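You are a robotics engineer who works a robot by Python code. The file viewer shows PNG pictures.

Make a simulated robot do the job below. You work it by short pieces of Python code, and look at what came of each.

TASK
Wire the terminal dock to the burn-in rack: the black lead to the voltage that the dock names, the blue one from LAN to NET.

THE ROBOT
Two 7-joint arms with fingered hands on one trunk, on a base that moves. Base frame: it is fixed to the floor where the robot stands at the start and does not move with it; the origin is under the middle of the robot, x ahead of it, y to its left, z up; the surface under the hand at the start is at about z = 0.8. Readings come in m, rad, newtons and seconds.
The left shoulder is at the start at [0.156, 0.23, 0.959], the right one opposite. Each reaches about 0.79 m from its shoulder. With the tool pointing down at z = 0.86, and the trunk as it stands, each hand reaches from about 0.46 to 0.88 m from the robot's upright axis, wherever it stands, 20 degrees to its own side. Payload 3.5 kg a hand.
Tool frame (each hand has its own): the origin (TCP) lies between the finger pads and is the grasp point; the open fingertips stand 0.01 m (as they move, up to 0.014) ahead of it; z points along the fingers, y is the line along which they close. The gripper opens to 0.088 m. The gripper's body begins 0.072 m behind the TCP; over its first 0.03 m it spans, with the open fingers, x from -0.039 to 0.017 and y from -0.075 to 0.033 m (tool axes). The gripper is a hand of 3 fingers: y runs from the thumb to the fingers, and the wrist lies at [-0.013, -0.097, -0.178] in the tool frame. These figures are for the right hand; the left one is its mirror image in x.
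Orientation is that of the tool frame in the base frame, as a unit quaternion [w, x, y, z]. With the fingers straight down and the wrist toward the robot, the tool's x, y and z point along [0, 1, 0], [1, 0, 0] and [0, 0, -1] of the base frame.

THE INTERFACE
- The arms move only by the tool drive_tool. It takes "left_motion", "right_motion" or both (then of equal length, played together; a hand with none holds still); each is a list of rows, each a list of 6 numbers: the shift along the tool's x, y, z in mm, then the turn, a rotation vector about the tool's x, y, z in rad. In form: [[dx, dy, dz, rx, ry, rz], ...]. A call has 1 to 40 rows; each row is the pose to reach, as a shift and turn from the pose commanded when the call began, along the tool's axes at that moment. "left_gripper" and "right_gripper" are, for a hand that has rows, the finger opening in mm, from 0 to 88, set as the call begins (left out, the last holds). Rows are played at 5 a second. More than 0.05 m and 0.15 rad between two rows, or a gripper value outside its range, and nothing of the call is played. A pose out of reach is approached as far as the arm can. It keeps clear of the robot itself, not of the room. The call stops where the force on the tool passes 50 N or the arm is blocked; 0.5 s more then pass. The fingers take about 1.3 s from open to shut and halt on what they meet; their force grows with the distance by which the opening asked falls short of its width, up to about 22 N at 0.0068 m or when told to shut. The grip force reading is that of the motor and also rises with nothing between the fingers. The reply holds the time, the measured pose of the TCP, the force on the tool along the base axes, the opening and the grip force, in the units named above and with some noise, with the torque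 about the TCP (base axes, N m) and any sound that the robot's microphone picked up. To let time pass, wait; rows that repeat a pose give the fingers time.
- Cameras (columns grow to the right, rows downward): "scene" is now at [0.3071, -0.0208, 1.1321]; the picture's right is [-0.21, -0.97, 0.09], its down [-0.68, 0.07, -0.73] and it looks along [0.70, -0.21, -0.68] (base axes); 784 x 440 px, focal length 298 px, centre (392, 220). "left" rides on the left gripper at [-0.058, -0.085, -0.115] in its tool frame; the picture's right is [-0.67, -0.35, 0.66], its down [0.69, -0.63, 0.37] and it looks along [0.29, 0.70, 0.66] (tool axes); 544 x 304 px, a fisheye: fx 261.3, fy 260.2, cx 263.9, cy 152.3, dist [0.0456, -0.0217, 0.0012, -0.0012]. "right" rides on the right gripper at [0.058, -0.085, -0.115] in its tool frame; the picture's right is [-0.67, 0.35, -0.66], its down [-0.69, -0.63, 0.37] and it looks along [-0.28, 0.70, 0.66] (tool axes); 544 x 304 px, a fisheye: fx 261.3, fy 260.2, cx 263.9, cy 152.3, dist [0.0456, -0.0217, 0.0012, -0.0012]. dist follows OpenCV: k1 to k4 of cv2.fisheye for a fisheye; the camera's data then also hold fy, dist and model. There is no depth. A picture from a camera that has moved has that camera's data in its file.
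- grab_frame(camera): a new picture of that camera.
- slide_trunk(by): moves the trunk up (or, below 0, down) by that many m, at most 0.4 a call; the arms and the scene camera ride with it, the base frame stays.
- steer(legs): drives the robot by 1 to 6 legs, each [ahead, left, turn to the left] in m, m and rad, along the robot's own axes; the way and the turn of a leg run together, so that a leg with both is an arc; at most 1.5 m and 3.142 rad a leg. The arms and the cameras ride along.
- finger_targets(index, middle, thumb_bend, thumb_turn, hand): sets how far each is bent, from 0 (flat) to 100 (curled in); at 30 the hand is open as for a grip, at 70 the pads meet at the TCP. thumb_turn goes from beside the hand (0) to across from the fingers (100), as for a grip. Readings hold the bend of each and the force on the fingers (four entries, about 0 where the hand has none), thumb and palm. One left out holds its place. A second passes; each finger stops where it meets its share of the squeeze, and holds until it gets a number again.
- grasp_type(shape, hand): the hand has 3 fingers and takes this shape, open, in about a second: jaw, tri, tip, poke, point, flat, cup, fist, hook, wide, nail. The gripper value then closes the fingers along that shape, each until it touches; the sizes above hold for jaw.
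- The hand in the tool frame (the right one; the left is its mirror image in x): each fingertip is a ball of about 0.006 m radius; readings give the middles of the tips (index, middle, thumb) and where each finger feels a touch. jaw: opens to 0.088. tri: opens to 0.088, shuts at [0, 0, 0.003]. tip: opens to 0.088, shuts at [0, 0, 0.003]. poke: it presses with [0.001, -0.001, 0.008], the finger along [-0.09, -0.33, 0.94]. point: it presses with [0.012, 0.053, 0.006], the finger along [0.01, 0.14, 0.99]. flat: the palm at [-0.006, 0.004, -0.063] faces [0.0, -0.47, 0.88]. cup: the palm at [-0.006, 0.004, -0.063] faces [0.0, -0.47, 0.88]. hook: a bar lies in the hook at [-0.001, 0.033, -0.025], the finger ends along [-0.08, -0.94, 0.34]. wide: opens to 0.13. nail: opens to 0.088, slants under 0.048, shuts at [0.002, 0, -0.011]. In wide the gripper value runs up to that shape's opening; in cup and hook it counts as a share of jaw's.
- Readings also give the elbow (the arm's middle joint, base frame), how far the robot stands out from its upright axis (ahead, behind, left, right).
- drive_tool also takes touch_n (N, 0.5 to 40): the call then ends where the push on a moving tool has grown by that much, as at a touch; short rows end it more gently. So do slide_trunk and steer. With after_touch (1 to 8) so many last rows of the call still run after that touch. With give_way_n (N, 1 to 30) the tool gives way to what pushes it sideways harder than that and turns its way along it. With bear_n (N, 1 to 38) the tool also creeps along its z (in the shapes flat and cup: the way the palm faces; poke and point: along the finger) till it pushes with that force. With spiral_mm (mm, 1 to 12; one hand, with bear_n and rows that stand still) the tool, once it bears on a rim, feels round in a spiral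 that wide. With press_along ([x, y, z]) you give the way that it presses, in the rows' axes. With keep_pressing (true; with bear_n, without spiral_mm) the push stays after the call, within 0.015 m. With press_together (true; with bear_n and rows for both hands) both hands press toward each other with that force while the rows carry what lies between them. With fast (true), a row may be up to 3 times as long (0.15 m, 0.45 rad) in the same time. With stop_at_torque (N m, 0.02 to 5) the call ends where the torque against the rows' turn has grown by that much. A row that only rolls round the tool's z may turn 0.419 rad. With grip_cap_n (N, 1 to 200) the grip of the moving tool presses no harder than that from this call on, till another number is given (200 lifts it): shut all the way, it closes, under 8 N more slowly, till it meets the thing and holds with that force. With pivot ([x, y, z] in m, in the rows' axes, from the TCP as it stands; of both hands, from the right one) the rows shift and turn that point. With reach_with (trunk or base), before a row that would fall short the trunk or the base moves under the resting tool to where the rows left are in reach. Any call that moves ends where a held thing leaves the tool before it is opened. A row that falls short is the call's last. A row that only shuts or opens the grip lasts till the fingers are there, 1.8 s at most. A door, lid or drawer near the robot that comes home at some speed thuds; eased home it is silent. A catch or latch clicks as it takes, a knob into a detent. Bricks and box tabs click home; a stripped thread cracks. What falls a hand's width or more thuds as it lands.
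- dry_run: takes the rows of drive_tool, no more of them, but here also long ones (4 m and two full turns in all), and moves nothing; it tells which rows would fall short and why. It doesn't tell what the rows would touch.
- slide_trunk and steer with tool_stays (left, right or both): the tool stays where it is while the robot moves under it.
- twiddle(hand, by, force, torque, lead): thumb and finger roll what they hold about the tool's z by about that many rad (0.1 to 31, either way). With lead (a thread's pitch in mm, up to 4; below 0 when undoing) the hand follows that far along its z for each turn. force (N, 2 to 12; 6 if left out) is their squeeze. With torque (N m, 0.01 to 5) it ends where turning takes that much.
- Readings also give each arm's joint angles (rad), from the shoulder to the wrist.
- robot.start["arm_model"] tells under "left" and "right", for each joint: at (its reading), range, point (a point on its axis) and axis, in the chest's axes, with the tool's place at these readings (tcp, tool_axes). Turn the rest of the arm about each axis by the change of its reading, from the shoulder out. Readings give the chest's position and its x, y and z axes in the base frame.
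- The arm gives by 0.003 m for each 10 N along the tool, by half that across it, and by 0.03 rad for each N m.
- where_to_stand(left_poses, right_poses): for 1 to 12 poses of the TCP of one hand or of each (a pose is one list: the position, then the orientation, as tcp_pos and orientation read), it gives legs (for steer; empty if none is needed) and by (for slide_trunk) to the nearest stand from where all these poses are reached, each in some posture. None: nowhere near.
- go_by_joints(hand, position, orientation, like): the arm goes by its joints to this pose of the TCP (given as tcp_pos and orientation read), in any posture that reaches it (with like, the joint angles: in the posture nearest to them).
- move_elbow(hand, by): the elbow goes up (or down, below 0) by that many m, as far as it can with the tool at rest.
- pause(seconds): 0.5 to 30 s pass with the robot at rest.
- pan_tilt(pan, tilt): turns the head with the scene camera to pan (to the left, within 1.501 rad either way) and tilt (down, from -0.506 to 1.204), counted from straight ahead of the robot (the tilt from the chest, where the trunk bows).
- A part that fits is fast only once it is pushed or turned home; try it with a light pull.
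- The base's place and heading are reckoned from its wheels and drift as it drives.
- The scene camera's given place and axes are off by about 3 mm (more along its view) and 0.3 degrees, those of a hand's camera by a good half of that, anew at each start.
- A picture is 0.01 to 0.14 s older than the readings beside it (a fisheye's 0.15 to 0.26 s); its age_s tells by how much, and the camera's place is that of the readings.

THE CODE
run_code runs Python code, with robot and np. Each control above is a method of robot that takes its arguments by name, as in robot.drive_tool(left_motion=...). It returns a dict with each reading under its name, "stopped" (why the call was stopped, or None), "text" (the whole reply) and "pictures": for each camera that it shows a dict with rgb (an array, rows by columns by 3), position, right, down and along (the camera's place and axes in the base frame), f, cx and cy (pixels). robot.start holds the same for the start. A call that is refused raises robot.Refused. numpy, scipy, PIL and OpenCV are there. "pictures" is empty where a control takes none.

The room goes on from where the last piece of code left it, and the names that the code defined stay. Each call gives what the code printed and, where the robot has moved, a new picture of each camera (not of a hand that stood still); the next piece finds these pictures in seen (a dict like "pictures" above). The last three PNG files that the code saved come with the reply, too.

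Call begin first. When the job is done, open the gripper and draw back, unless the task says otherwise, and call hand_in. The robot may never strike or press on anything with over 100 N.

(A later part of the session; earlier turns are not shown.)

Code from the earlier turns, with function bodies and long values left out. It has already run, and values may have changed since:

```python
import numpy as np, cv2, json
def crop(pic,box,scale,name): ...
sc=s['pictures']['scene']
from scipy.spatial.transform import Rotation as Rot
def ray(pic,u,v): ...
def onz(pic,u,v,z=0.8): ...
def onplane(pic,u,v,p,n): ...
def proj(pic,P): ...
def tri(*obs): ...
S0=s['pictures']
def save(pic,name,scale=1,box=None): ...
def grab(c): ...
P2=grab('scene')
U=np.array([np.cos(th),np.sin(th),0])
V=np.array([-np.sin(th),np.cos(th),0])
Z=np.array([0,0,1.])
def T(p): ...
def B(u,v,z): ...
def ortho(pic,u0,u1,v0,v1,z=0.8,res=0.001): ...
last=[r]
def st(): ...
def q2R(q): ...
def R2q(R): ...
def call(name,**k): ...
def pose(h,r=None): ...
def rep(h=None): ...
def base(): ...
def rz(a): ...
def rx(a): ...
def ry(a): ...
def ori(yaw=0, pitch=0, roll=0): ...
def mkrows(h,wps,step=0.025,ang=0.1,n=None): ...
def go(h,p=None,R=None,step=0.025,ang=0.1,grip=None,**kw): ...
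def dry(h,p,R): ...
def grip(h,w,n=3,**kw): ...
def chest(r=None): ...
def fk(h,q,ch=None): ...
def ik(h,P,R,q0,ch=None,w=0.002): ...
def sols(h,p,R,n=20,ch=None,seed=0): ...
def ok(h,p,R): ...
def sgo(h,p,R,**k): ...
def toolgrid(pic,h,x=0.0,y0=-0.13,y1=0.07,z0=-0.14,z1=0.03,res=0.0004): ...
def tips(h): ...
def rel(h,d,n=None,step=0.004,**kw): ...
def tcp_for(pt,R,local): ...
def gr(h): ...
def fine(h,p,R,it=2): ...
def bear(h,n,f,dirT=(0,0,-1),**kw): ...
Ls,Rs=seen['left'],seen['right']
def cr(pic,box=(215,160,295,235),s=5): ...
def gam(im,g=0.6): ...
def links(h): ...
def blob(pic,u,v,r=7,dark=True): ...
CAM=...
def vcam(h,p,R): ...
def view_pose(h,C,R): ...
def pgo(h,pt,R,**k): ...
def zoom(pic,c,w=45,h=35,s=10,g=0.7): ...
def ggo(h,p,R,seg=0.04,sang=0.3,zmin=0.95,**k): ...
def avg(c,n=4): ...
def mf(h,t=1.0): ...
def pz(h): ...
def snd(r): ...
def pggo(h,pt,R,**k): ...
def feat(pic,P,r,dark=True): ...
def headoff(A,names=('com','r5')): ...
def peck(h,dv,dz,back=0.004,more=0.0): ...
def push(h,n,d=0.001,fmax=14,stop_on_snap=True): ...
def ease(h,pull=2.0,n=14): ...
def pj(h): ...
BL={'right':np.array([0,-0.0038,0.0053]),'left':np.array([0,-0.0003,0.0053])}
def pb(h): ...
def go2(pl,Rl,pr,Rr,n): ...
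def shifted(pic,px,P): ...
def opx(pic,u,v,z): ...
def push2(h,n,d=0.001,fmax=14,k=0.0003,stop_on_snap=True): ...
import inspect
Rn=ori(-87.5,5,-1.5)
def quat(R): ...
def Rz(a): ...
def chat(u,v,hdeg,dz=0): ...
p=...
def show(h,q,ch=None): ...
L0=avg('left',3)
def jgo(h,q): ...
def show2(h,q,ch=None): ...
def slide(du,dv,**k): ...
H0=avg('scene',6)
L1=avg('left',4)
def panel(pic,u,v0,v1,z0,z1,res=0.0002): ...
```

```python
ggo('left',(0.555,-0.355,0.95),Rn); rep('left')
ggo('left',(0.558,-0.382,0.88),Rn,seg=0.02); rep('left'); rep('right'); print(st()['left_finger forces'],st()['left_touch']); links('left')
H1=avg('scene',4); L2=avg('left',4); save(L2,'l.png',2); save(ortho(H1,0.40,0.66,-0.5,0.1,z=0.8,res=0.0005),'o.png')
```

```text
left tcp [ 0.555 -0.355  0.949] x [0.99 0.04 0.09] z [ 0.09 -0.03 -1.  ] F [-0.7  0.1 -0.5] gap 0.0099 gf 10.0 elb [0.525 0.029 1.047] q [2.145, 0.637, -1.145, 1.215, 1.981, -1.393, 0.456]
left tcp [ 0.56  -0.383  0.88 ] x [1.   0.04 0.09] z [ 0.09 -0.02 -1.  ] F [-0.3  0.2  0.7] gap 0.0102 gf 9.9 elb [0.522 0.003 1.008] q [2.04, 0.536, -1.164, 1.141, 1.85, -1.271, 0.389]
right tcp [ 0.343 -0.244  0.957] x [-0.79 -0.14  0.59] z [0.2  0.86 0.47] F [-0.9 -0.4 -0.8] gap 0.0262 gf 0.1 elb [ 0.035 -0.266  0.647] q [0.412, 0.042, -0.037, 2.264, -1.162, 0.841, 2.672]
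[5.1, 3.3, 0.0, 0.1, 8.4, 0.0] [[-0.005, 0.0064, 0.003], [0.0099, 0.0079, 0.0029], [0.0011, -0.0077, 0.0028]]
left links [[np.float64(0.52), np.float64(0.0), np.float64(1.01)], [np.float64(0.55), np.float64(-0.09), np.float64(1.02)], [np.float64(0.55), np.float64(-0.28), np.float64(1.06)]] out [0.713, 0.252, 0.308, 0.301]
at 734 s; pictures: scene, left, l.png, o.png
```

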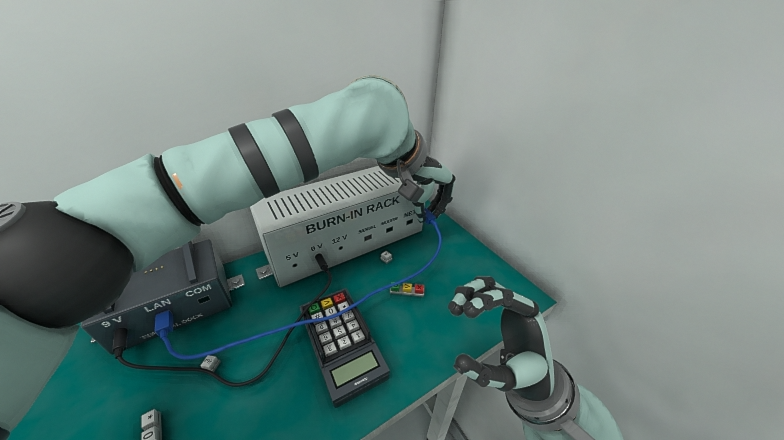

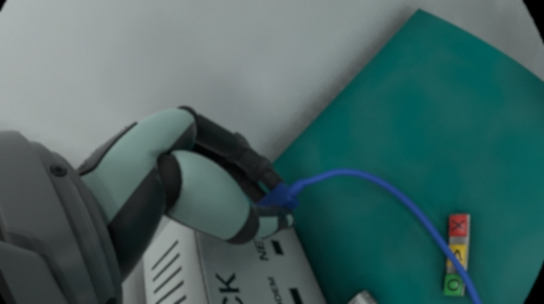

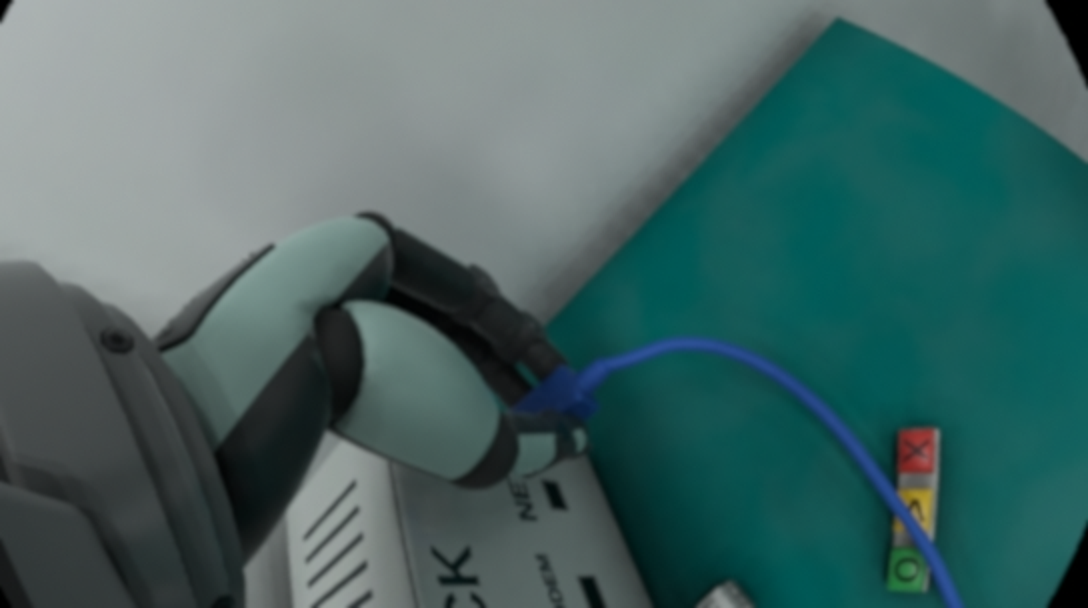

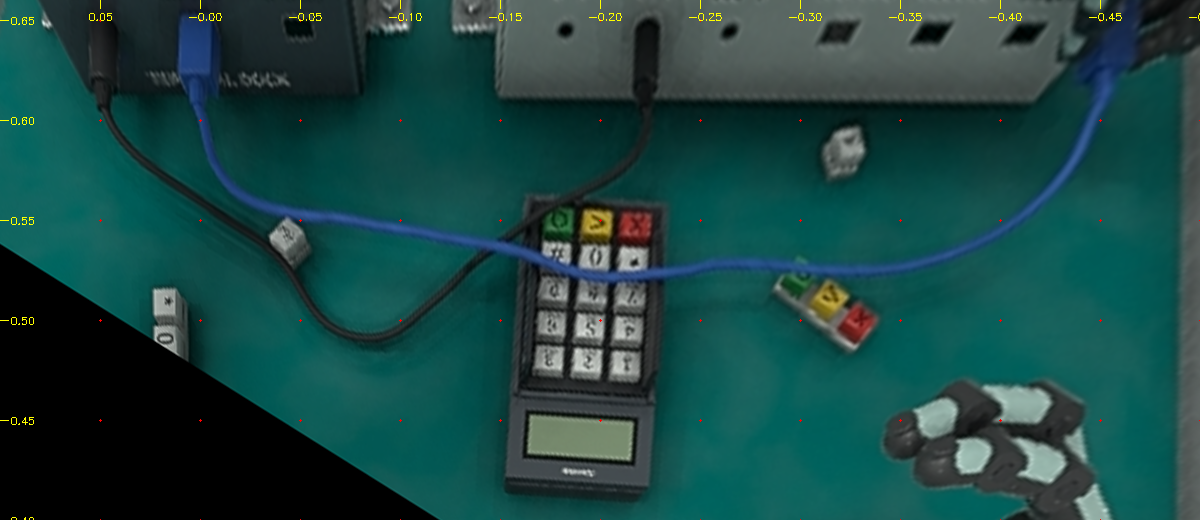

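```python
ims=[ortho(p,0.49,0.57,-0.08,0.0,z=0.81,res=0.0002) for p in (sc,P2,H0,H1)]
save(np.hstack([np.vstack(ims[:2]),np.vstack(ims[2:])]),'o.png')
save(np.hstack([zoom(H0,opx(H0,0.53,-0.04,0.81),30,25,10,1.0),zoom(H1,opx(H1,0.53,-0.04,0.81),30,25,10,1.0)]),'z.png')
```

```text
zoom origin 174 342 s 10
zoom origin 173 342 s 10
at 734 s; pictures: o.png, z.png
```

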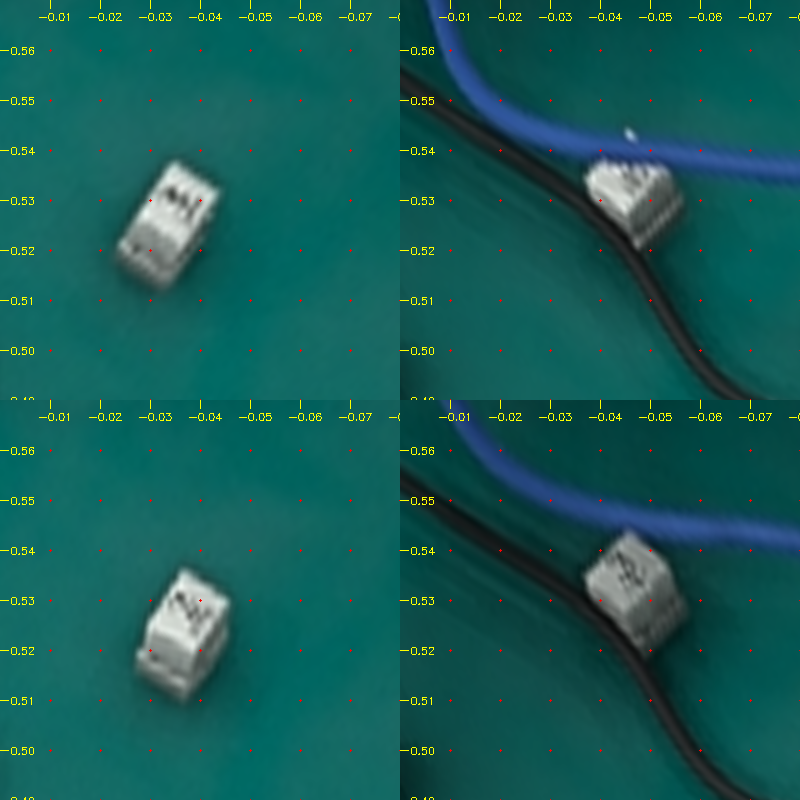

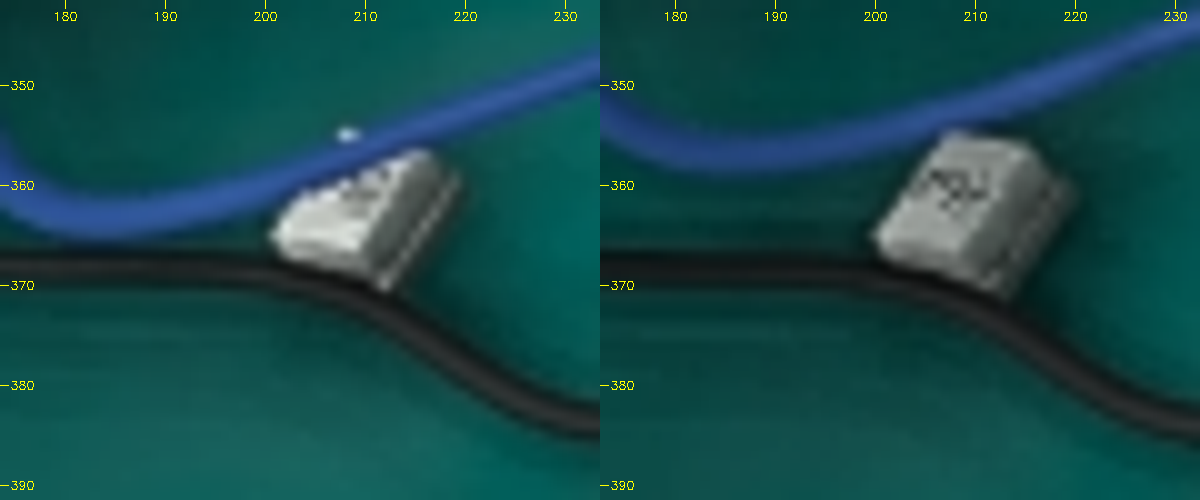

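```python
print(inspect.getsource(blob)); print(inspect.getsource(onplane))
UPn=0.609
for nm,pic in (('H0',H0),('H1',H1),('L1',L1),('L2',L2)):
    o=[]
    for P,r_ in (((UPn,-0.3435,0.833),4),((UPn,-0.386,0.833),4)):
        r_=5 if nm[0]=='H' else (6 if nm=='L1' else 10)
        px=feat(pic,P,r_); o.append((np.round(px,1),T(onplane(pic,*px,B(UPn,0,0),U)).round(4)))
    print(nm,o)
save(np.vstack([panel(L2,UPn,-0.43,-0.28,0.79,0.87,0.0002),panel(H1,UPn,-0.43,-0.28,0.79,0.87,0.0002)]),'p.png')
p=pb('left'); print(p)
save(np.hstack([gam(ortho(L2,p[0]-0.04,p[0]+0.04,p[1]-0.03,p[1]+0.03,z=p[2]+0.005,res=0.00012),0.7),gam(ortho(H1,p[0]-0.04,p[0]+0.04,p[1]-0.03,p[1]+0.03,z=p[2]+0.005,res=0.00012),0.7)]),'o.png')
save(np.hstack([zoom(L0,(280,200),40,30,8),zoom(L2,(280,200),40,30,8)]),'z.png')
```

```text
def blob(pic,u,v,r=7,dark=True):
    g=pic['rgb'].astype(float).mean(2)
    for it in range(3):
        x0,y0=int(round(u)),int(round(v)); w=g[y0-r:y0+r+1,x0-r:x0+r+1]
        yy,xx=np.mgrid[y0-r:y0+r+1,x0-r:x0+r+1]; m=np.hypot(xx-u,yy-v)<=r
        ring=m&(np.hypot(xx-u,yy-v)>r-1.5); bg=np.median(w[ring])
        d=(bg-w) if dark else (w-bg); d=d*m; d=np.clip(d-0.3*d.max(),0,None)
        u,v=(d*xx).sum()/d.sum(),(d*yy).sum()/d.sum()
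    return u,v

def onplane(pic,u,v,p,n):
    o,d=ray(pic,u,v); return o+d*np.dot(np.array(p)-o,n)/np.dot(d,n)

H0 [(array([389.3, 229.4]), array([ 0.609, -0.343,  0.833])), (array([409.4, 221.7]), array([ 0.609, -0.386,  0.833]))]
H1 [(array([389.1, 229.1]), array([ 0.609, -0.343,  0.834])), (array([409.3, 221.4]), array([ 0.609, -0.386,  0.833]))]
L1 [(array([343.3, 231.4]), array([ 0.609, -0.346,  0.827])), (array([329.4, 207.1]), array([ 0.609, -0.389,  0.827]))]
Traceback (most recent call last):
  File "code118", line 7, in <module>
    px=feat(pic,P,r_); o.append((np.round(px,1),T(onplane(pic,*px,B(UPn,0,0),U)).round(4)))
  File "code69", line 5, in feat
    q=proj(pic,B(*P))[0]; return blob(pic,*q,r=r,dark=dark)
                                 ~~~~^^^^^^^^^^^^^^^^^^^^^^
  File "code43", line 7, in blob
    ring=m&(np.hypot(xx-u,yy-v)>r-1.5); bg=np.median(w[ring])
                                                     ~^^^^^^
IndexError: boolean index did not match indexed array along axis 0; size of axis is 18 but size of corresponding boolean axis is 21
at 734 s; pictures: none, as the robot has not moved
```

```python
np.set_printoptions(precision=4)
pxL2=blob(L2,277,247.5,r=10); pxL1=(329.4,207.1); pxH=(409.3,221.4); print(pxL2)
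for obs in (((L2,*pxL2),(H1,*pxH)),((L1,*pxL1),(H1,*pxH)),((L2,*pxL2),(L1,*pxL1)),((L2,*pxL2),(L1,*pxL1),(H1,*pxH))):
    P,e=tri(*obs); print(T(P),e)
for u in (0.605,0.607,0.609): print(u,T(onplane(L2,*pxL2,B(u,0,0),U)))
save(np.vstack([panel(L2,0.607,-0.43,-0.28,0.79,0.87,0.0002),panel(H1,UPn,-0.43,-0.28,0.79,0.87,0.0002)]),'p.png')
p=pb('left'); print(p)
save(np.hstack([gam(ortho(L2,p[0]-0.04,p[0]+0.04,p[1]-0.03,p[1]+0.03,z=p[2]+0.005,res=0.00012),0.7),gam(ortho(H1,p[0]-0.04,p[0]+0.04,p[1]-0.03,p[1]+0.03,z=p[2]+0.005,res=0.00012),0.7)]),'o.png')
save(np.hstack([zoom(L0,(280,200),40,30,8),zoom(L2,(280,200),40,30,8)]),'z.png')
```

```text
(np.float64(276.6915325598803), np.float64(247.03817365269464))
[ 0.6047 -0.3834  0.8372] [0.5, 0.5]
[ 0.6044 -0.3829  0.8379] [0.3, 0.3]
[ 0.6048 -0.384   0.8367] [0.0, 0.0]
[ 0.6045 -0.3833  0.8375] [0.4, 0.2, 0.5]
0.605 [ 0.605  -0.3841  0.8364]
0.607 [ 0.607  -0.3856  0.8339]
0.609 [ 0.609  -0.3871  0.8313]
[ 0.5605 -0.3828  0.8748]
zoom origin 240 170 s 8
zoom origin 240 170 s 8
at 734 s; pictures: p.png, o.png, z.png
```

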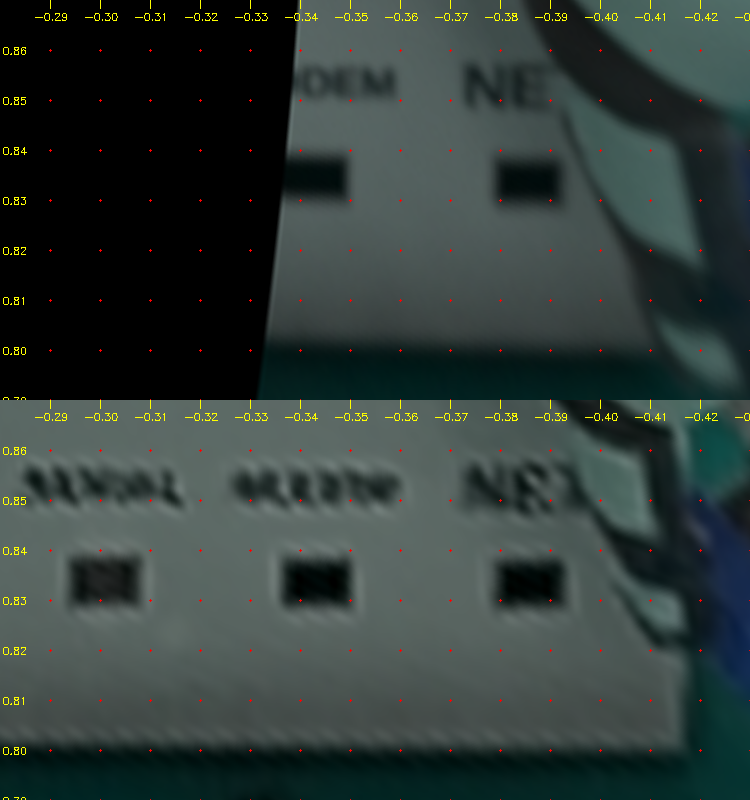

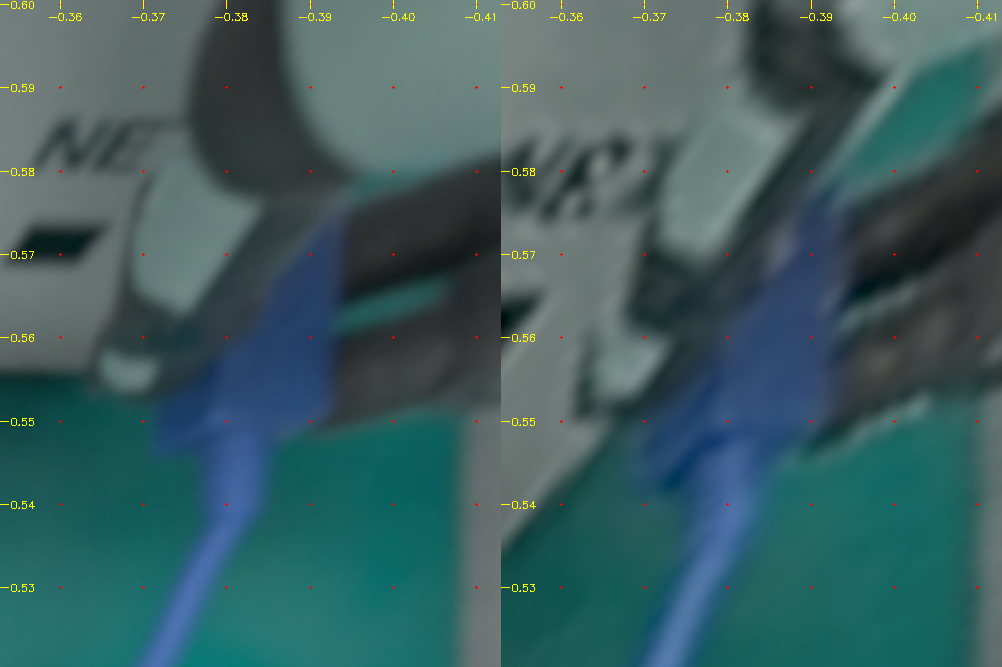

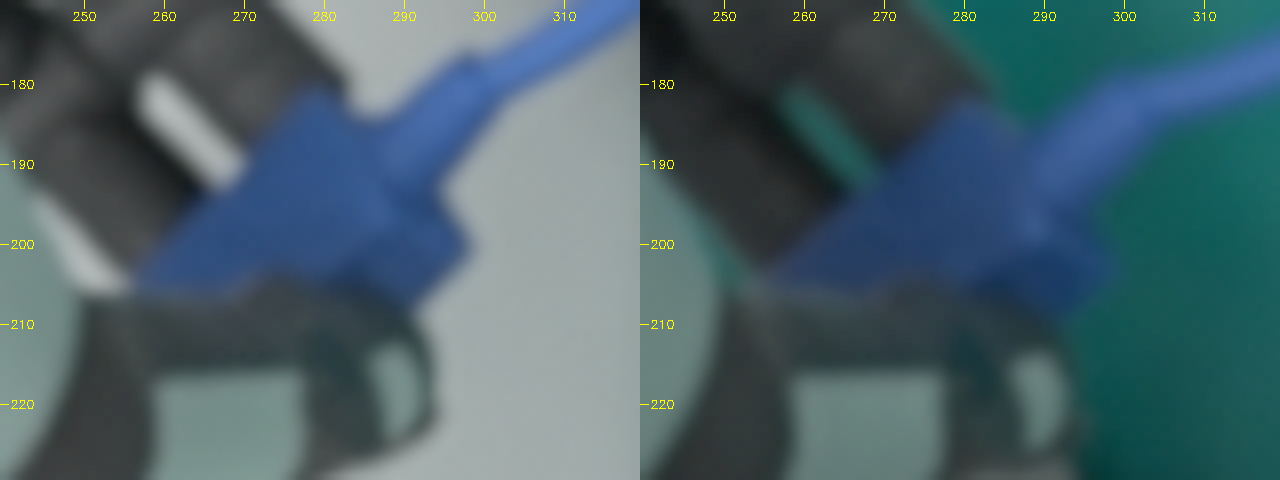

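```python
Rn=ori(-86,5.5,-1.5)
ggo('left',tcp_for((0.562,-0.383,0.85),Rn,BL['left']),Rn,seg=0.015,zmin=0.96)
fine('left',tcp_for((0.569,-0.383,0.837),Rn,BL['left']),Rn); rep('left'); links('left'); print(pb('left'),mf('left'))
H2=avg('scene',6); L3=avg('left',5); p=pb('left')
save(np.hstack([gam(ortho(L3,p[0]-0.03,p[0]+0.05,p[1]-0.025,p[1]+0.035,z=p[2]+0.005,res=0.00012),0.7),gam(ortho(H2,p[0]-0.03,p[0]+0.05,p[1]-0.025,p[1]+0.035,z=p[2]+0.005,res=0.00012),0.7)]),'o.png')
save(zoom(L3,(275,205),45,35,12),'z.png'); save(zoom(H2,opx(H2,*p),30,22,18),'z2.png')
```

```text
left tcp [ 0.5688 -0.3828  0.8425] x [0.99 0.07 0.1 ] z [ 0.1  -0.02 -0.99] F [-0.6 -1.  -0.8] gap 0.0102 gf 9.3 elb [0.525 0.002 0.986] q [1.979, 0.532, -1.189, 1.159, 1.759, -1.201, 0.403]
left links [[np.float64(0.53), np.float64(0.01), np.float64(0.99)], [np.float64(0.55), np.float64(-0.08), np.float64(1.0)], [np.float64(0.55), np.float64(-0.28), np.float64(1.02)]] out [0.722, 0.252, 0.31, 0.301]
[ 0.5692 -0.3827  0.8372] [ 0.24  0.05 -0.24]
zoom origin 230 170 s 12
zoom origin 391 210 s 18
at 737 s; pictures: scene, left, o.png, z.png, z2.png
```

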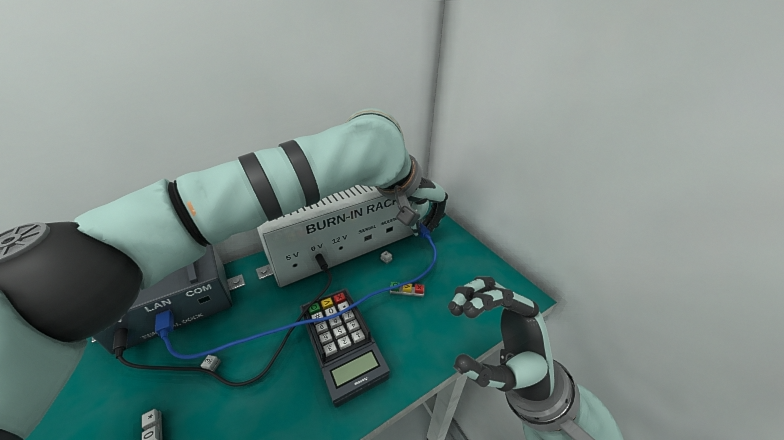

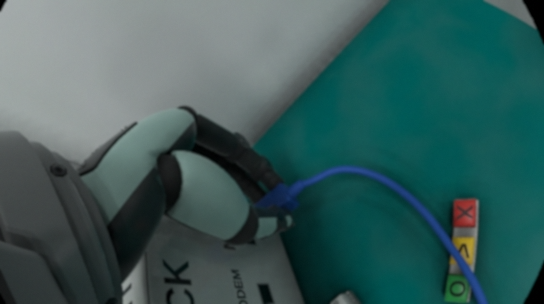

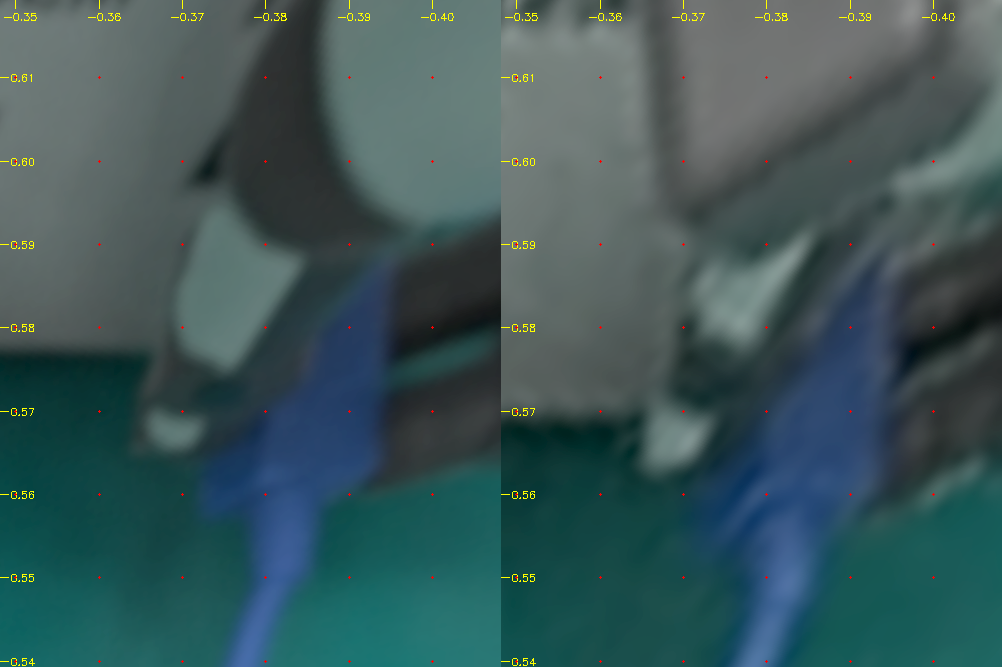

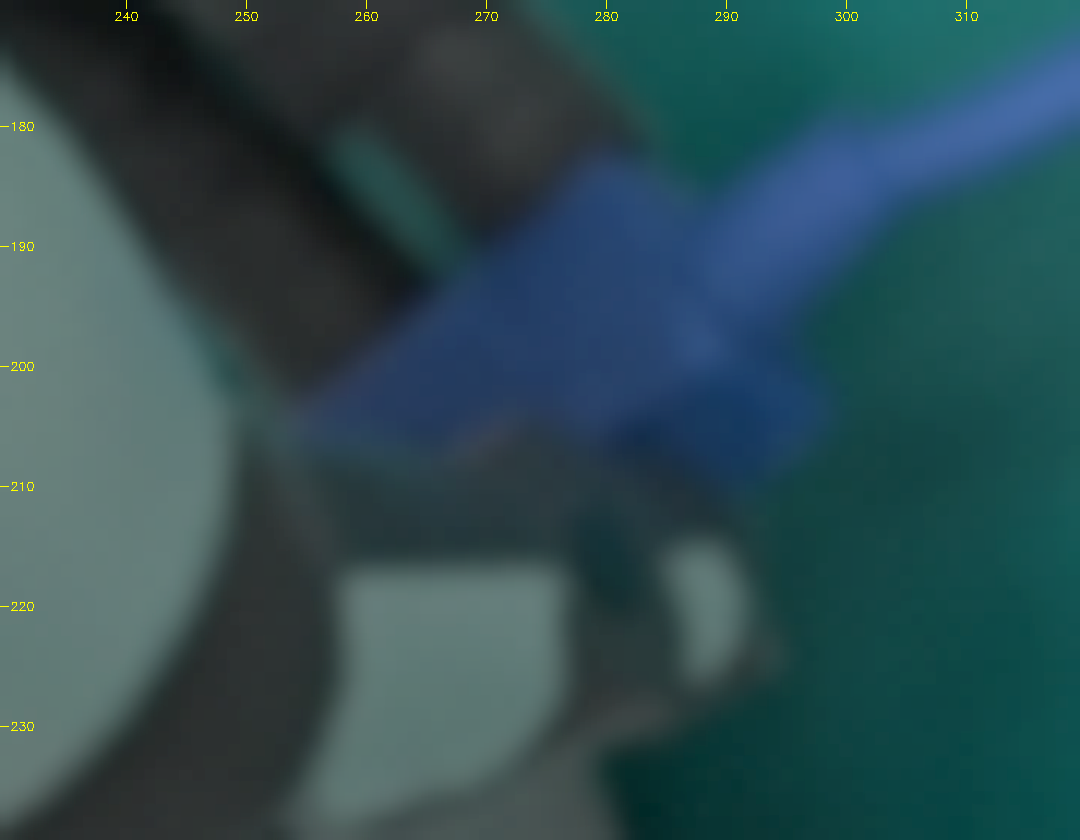

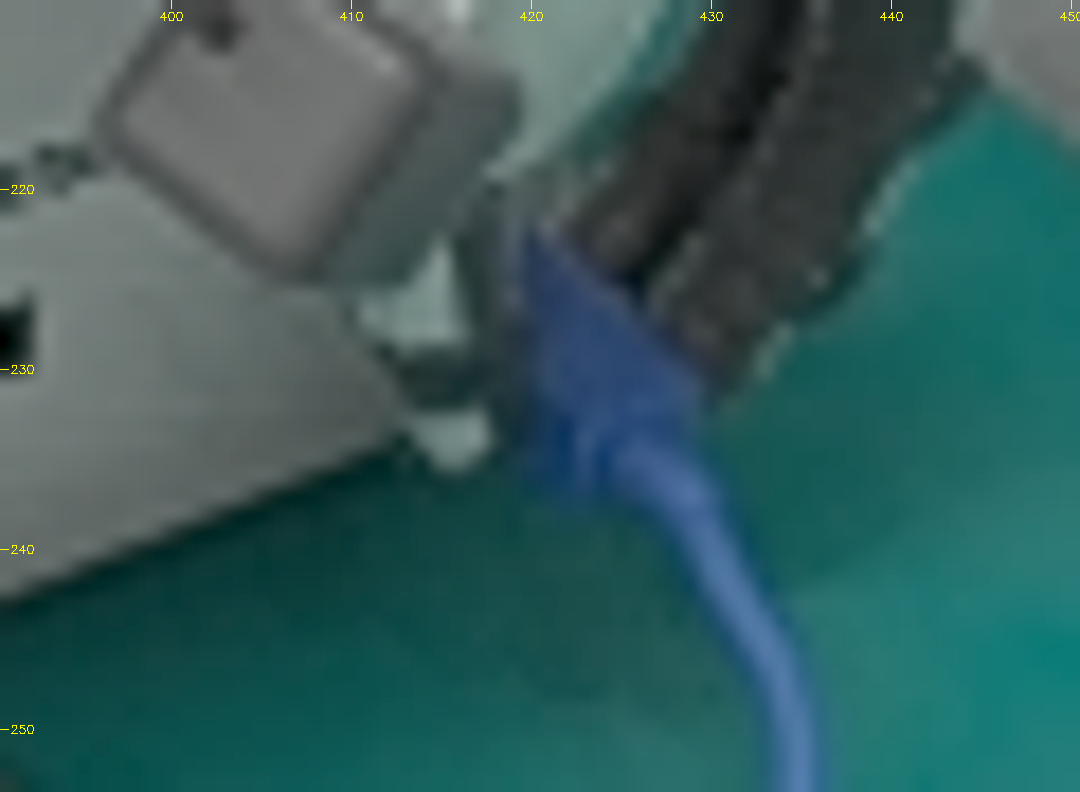

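```python
def toolcam(h):
    c=CAM[h]; d={k:S0[h][k] for k in ['f','fy','cx','cy','dist','model']}
    d.update(position=np.array(c['p']),right=np.array(c['r']),down=np.array(c['d']),along=np.array(c['a'])); return d
TC=toolcam('left')
pts={'rtr':(280.3,181.8),'rtl':(288.3,200.0),'rbl':(299.2,203.3),'ftr':(253.5,205.3),'e1':(266,193.7)}
for k,px in pts.items():
    y=0.00765 if k in('rtr','ftr','e1') else -0.00765
    print(k,(onplane(TC,*px,[0,y,0],np.array([0,1.,0]))*1000).round(1))
# averaged pose + fingertips
ps=[];tp=[];tc=[]
for i in range(8):
    r=call('pause',seconds=0.5); ps.append(pb('left')); tp.append(r['left_fingertips']); tc.append(r['left_touch'])
print(np.mean(ps,0),np.std(ps,0)); print(np.mean(tp,0)*1000); print(np.mean(tc,0)*1000)
print(T(L3['position']),L3['sd'], T(pose('left')[0]+pose('left')[1]@CAM['left']['p']))
pm=blob(L3,265,292.5,r=10) if False else None
save(zoom(L3,(260,268),45,35,12),'z.png')
save(np.vstack([panel(L3,0.607,-0.43,-0.28,0.79,0.87,0.0002),panel(H2,UPn,-0.43,-0.28,0.79,0.87,0.0002)]),'p.png')
```

```text
rtr [-8.6  7.7 -1.4]
rtl [-8.7 -7.7 -4.1]
rbl [-9.3 -7.7  5.6]
ftr [14.1  7.7 -2.6]
e1 [ 2.8  7.7 -2.5]
[ 0.5693 -0.3832  0.8373] [0. 0. 0.]
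[[ -4.6  10.9   3.2]
 [ 10.5  11.1   2.7]
 [  1.5 -11.5   3.2]]
[[-5.1     7.2     3.025 ]
 [10.2     7.3875  2.7875]
 [ 0.9125 -8.1125  2.75  ]]
[ 0.4949 -0.3004  0.9505] [0. 0. 0.] [ 0.4953 -0.3013  0.9479]
zoom origin 215 233 s 12
at 741 s; pictures: scene, z.png, p.png
```

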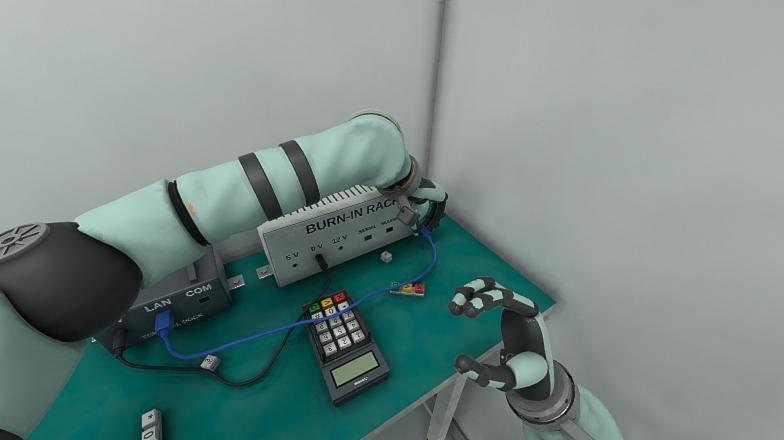

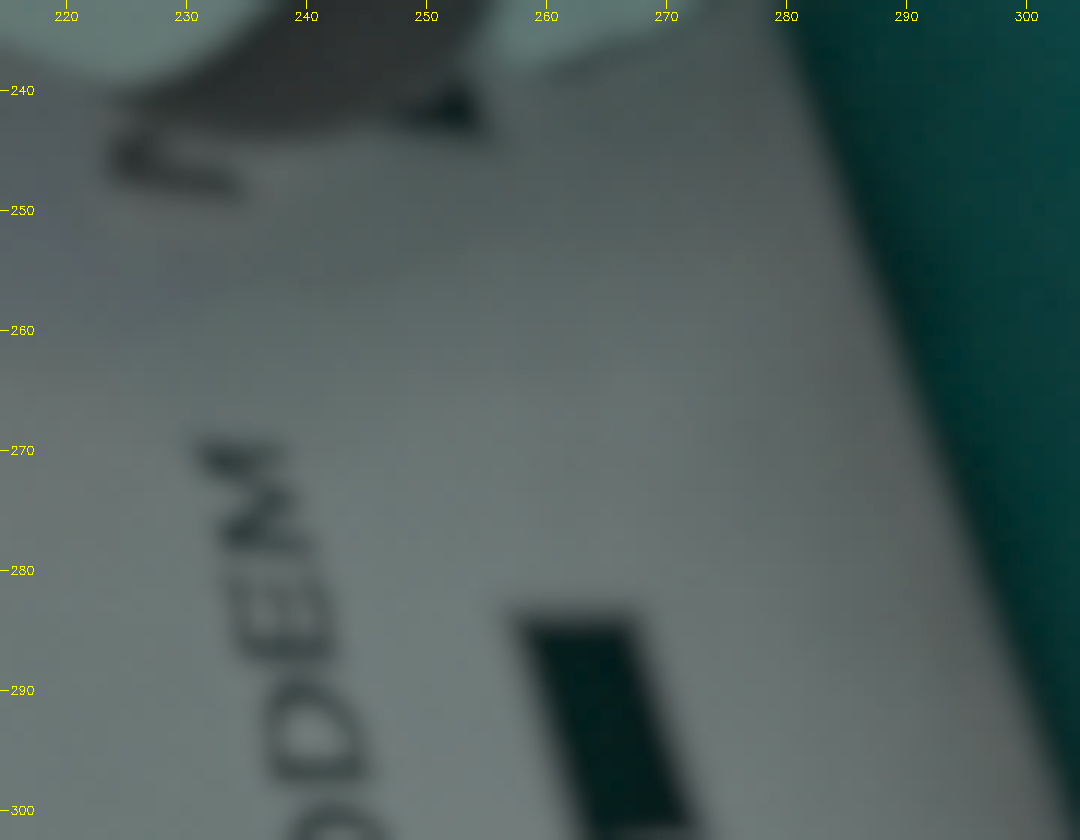

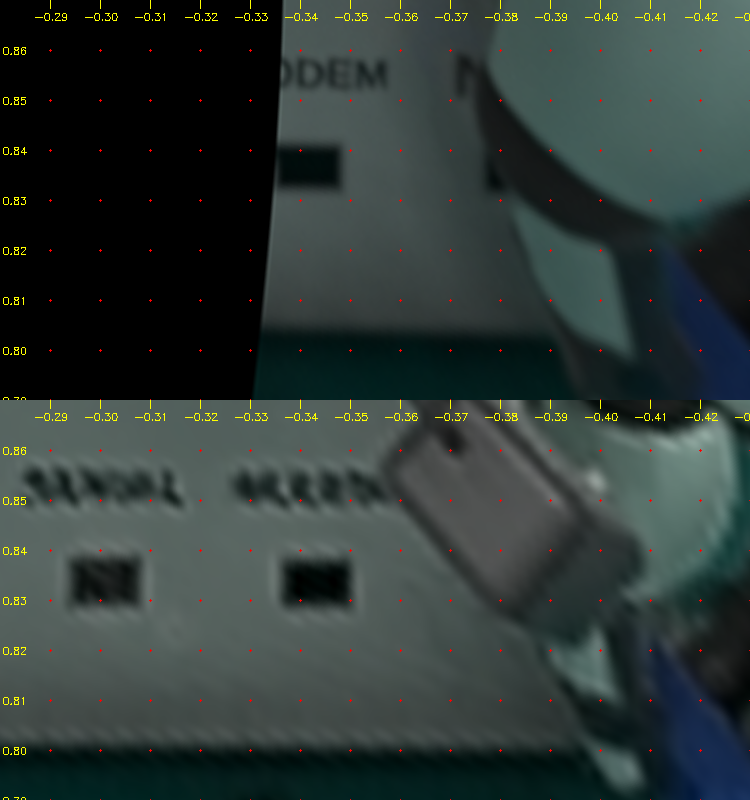

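```python
print(CAM['left'])
for i in range(4):
    r=robot.grab_frame(camera='left'); pic=r['pictures']['left']
    if 'left_tcp_pos' in r: last[0]=r
    p,R=pose('left'); print(r.get('left_tcp_pos'),R.T@(np.array(pic['position'])-p),R.T@np.array(pic['along']),T(np.array(pic['position'])))
    r=call('pause',seconds=0.5); print(r['left_tcp_pos'],r['left_orientation'],r['left_joint angles'],r['chest position'])
P,R,_=fk('left',st()['left_joint angles']); print(T(P),T(pose('left')[0]))
```

```text
{'p': array([-0.0572, -0.0838, -0.1137]), 'r': array([-0.668 , -0.3481,  0.6579]), 'd': array([ 0.6875, -0.627 ,  0.3664]), 'a': array([0.2849, 0.697 , 0.658 ])}
None [-0.0573 -0.0846 -0.1164] [0.2849 0.6956 0.6595] [ 0.4949 -0.3004  0.9505]
[0.4365, -0.5291, 0.8426] [0.02, 0.993, -0.108, 0.045] [1.979, 0.531, -1.189, 1.155, 1.761, -1.203, 0.401] [0.0863, -0.0445, 0.9643]
None [-0.0573 -0.0846 -0.1164] [0.2849 0.6956 0.6595] [ 0.4949 -0.3004  0.9505]
[0.4365, -0.5291, 0.8426] [0.02, 0.993, -0.108, 0.045] [1.979, 0.531, -1.189, 1.155, 1.761, -1.203, 0.401] [0.0863, -0.0445, 0.9643]
None [-0.0573 -0.0846 -0.1164] [0.2849 0.6956 0.6595] [ 0.4949 -0.3004  0.9505]
[0.4365, -0.5291, 0.8426] [0.02, 0.993, -0.108, 0.045] [1.979, 0.531, -1.189, 1.155, 1.761, -1.203, 0.401] [0.0863, -0.0445, 0.9643]
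None [-0.0573 -0.0846 -0.1164] [0.2849 0.6956 0.6595] [ 0.4949 -0.3004  0.9505]
[0.4366, -0.5291, 0.8426] [0.02, 0.993, -0.108, 0.045] [1.979, 0.531, -1.189, 1.155, 1.761, -1.203, 0.401] [0.0863, -0.0445, 0.9643]
[ 0.566  -0.3793  0.8475] [ 0.5689 -0.3833  0.8426]
at 743 s; pictures: scene
```

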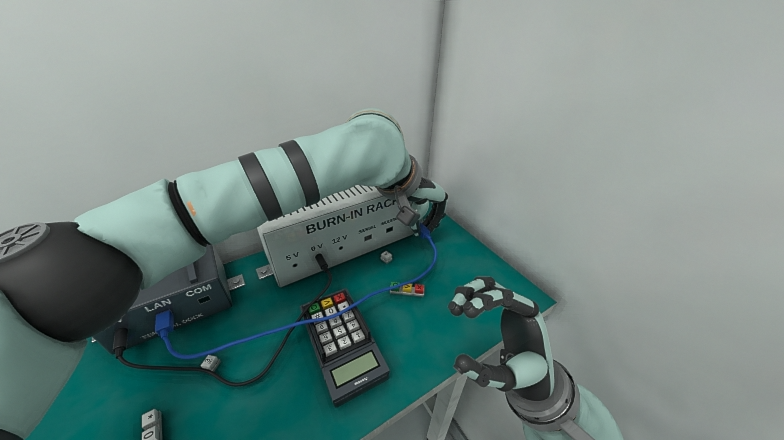

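```python
for k,v in list(globals().items()):
    if isinstance(v,dict) and 'rgb' in v and v['rgb'].shape[1]==544:
        print(k,T(np.array(v['position'])).round(3),T(np.array(v['along'])).round(2))
```

```text
A2 [ 0.461 -0.055  0.919] [ 0.73 -0.27 -0.63]
Q3 [0.313 0.197 1.125] [ 0.11  0.69 -0.71]
A3 [0.345 0.386 1.385] [ 0.69  0.29 -0.66]
Ls [0.348 0.663 1.343] [ 0.69  0.28 -0.67]
Rs [ 0.503 -0.09   0.953] [ 0.39  0.68 -0.62]
pic [ 0.495 -0.3    0.95 ] [ 0.39 -0.69 -0.61]
L1 [ 0.478 -0.216  1.145] [ 0.37 -0.7  -0.62]
R1 [ 0.519 -0.081  0.949] [ 0.39  0.68 -0.62]
a [ 0.503 -0.082  0.996] [ 0.39  0.68 -0.62]
L0 [0.423 0.243 1.256] [ 0.69 -0.39 -0.61]
L2 [ 0.487 -0.298  0.987] [ 0.37 -0.7  -0.61]
L3 [ 0.495 -0.3    0.951] [ 0.39 -0.69 -0.61]
at 743 s; pictures: none, as the robot has not moved
```

```python
def plugpts(c,pitch=0,yaw=0,roll=0):
    # tool frame; c = axis point at x=0; pitch>0 nose up, yaw>0 toward +y
    Rp=Rot.from_euler('ZYX',[yaw,pitch,roll],degrees=True).as_matrix()
    E=[]
    for (x0,x1,w,h) in ((-0.0100,0.0150,0.00765,0.0051),(0.0150,0.027,0.0062,0.0038)):
        C=np.array([[x,y,z] for x in (x0,x1) for y in (-w,w) for z in (-h,h)])
        for i in range(8):
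            for j in range(i):
                if bin(i^j).count('1')==1: E.append((np.array(c)+Rp@C[i],np.array(c)+Rp@C[j]))
    return E
def overlay(pic,E,P,R,c,w,h,s,g=0.8,off=(0,0),balls=None):
    x0,y0=int(round(c[0]))-w,int(round(c[1]))-h
    im=np.ascontiguousarray(gam(cr(pic,(x0,y0,x0+2*w,y0+2*h),s),g))
    f=lambda X:tuple(int(round(t)) for t in (proj(pic,P+R@X)[0]+off-[x0,y0]+0.5)*s)
    for a_,b_ in E: cv2.line(im,f(a_),f(b_),(255,255,0),1)
    if balls is not None:
        for b_ in balls:
            d=np.linalg.norm(P+R@b_-pic['position']); cv2.circle(im,f(b_),int(0.006/d*pic['f']*s),(255,0,0),1)
    return im
tipsL=np.mean(tp,0)
P0=B(0.55,-0.299,1.039); R0_=ori(-87.5,5,-1.5); c=proj(H0,P0)[0]
a1=overlay(H0,[],P0,R0_,c,28,22,18); a2=overlay(H0,plugpts([0,-0.0003,0.0025],0,2,0),P0,R0_,c,28,22,18,balls=tipsL)
save(a1,'z.png'); save(a2,'z2.png')
save(np.vstack([np.hstack([zoom(Ls,(278,200),36,28,8),zoom(L0,(278,200),36,28,8)]),np.hstack([zoom(L1,(278,200),36,28,8),zoom(L3,(278,200),36,28,8)])]),'o.png')
```

```text
zoom origin 242 172 s 8
zoom origin 242 172 s 8
zoom origin 242 172 s 8
zoom origin 242 172 s 8
at 743 s; pictures: z.png, z2.png, o.png
```

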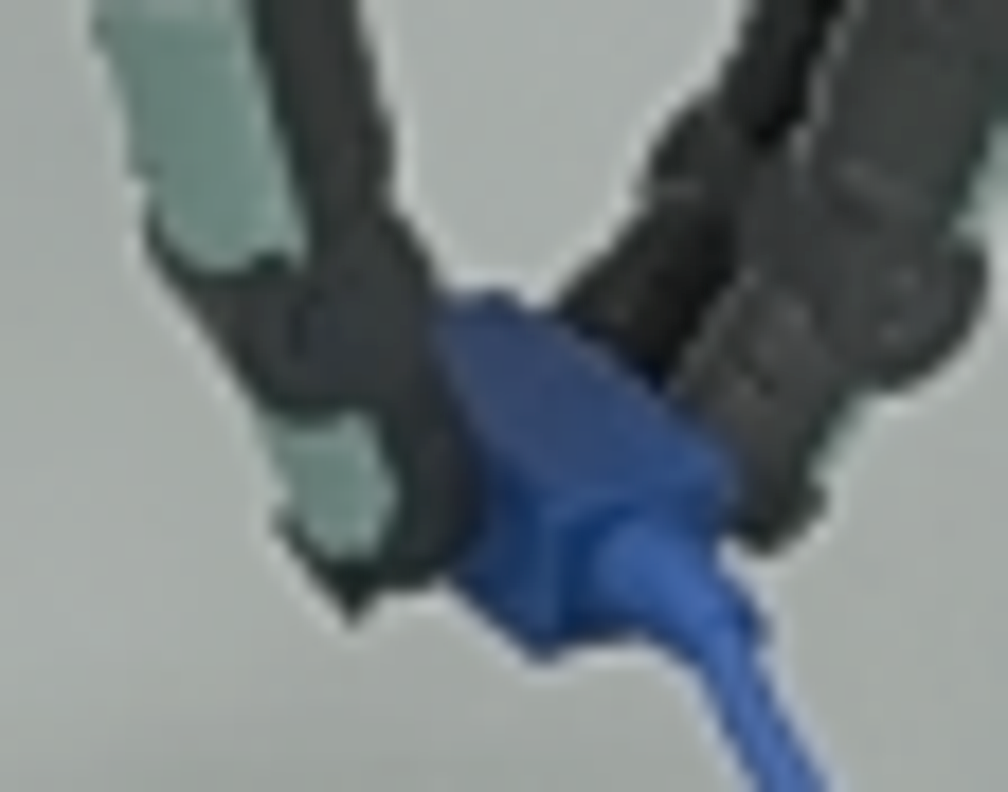

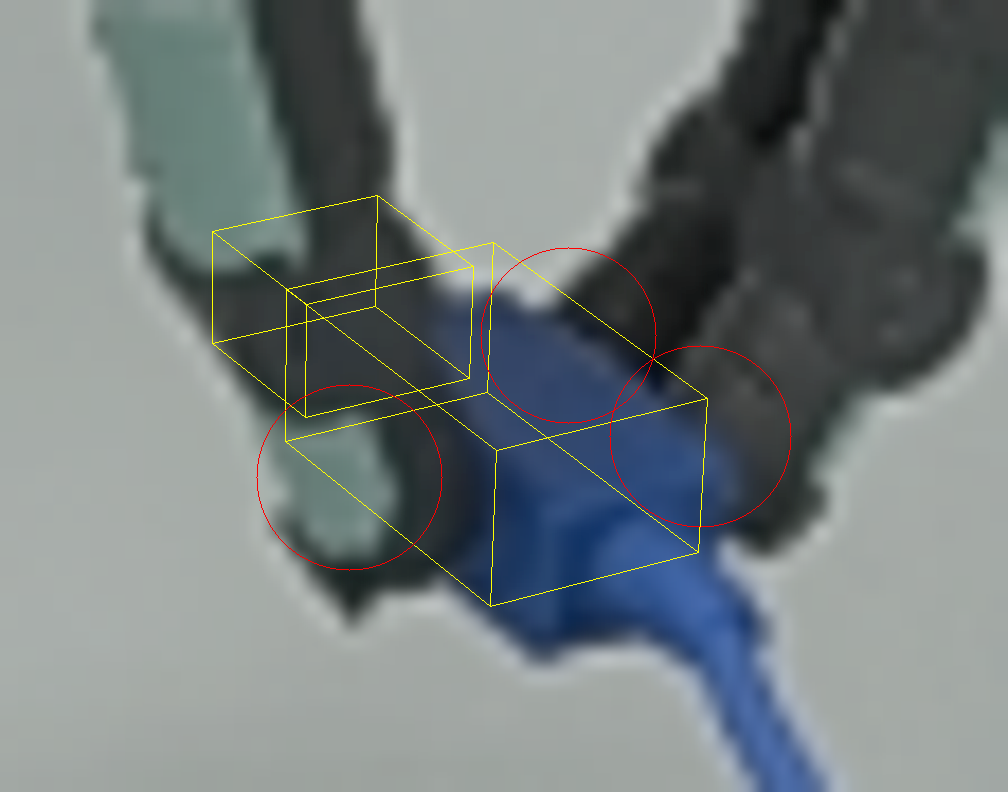

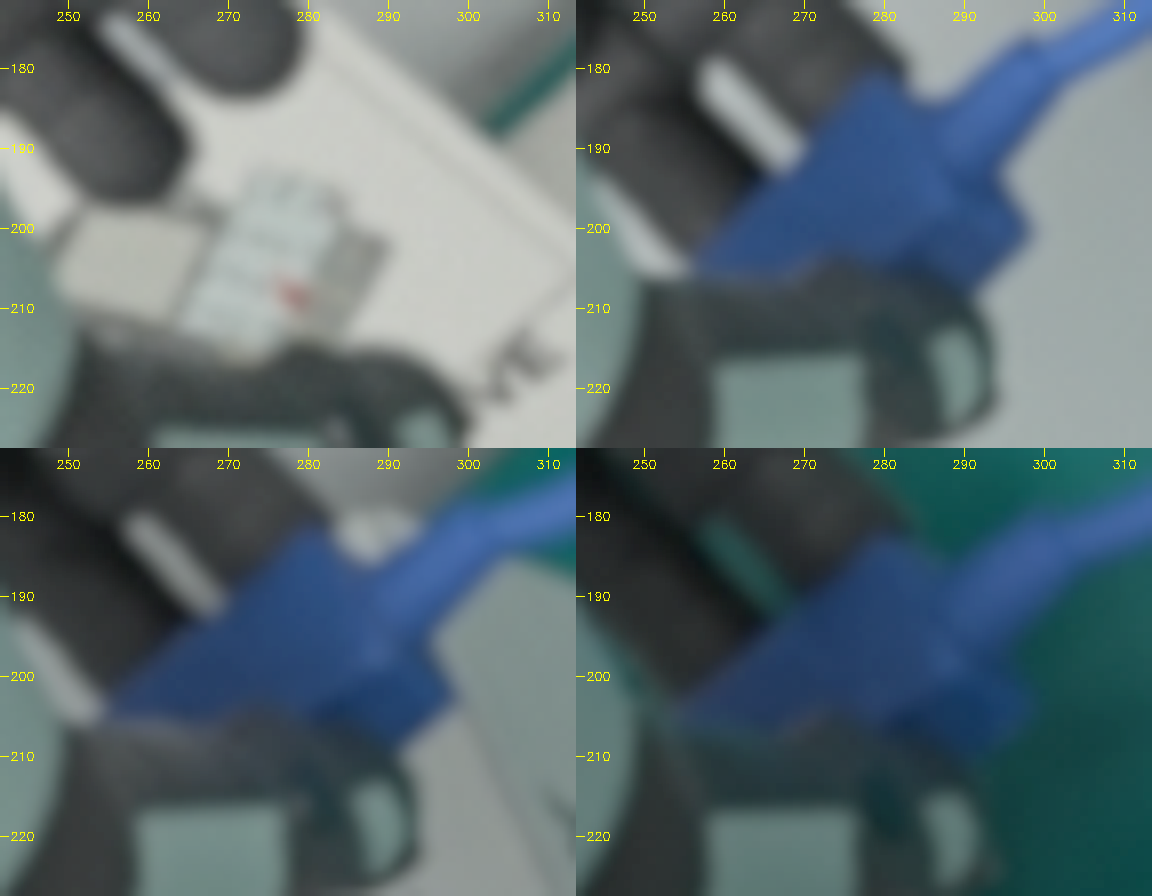

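```python
TIP=np.array([0.027,0.0006,0.005])
def pt(): p,R=pose('left'); return T(p+R@TIP)
Rn=ori(-88,2,-1.5)
fine('left',tcp_for((0.599,-0.3836,0.8345),Rn,TIP),Rn,it=3); rep('left'); print(pt(),mf('left'))
L4=avg('left',5); p,R=pose('left')
def camtool(pic,h='left'):
    # tool pose implied by the picture's own camera data and my mount figures
    c=CAM[h]; A_=np.array([pic['right'],pic['down'],pic['along']]).T; M=np.array([c['r'],c['d'],c['a']]).T
    R=Rot.from_matrix(A_@np.linalg.inv(M)).as_matrix(); return np.array(pic['position'])-R@c['p'],R
Pc,Rc=camtool(L4); print(T(Pc),T(p))
E=plugpts([0,-0.0003,0.0025],0,2,0)
save(overlay(L4,E,Pc,Rc,(270,225),45,45,11),'z.png')
save(panel(L4,0.606,-0.43,-0.31,0.79,0.87,0.00015),'p.png')
```

```text
off by 0.0034 0.002
left tcp [ 0.5723 -0.3847  0.8374] x [1.   0.04 0.04] z [ 0.04 -0.02 -1.  ] F [ 0.5  0.3 -0.2] gap 0.0104 gf 10.0 elb [0.52  0.002 0.979] q [1.957, 0.501, -1.147, 1.063, 1.845, -1.22, 0.291]
[ 0.5995 -0.3844  0.8334] [ 0.3   0.26 -0.17]
[ 0.5718 -0.3833  0.8384] [ 0.5723 -0.3847  0.8373]
at 746 s; pictures: scene, left, z.png, p.png
```

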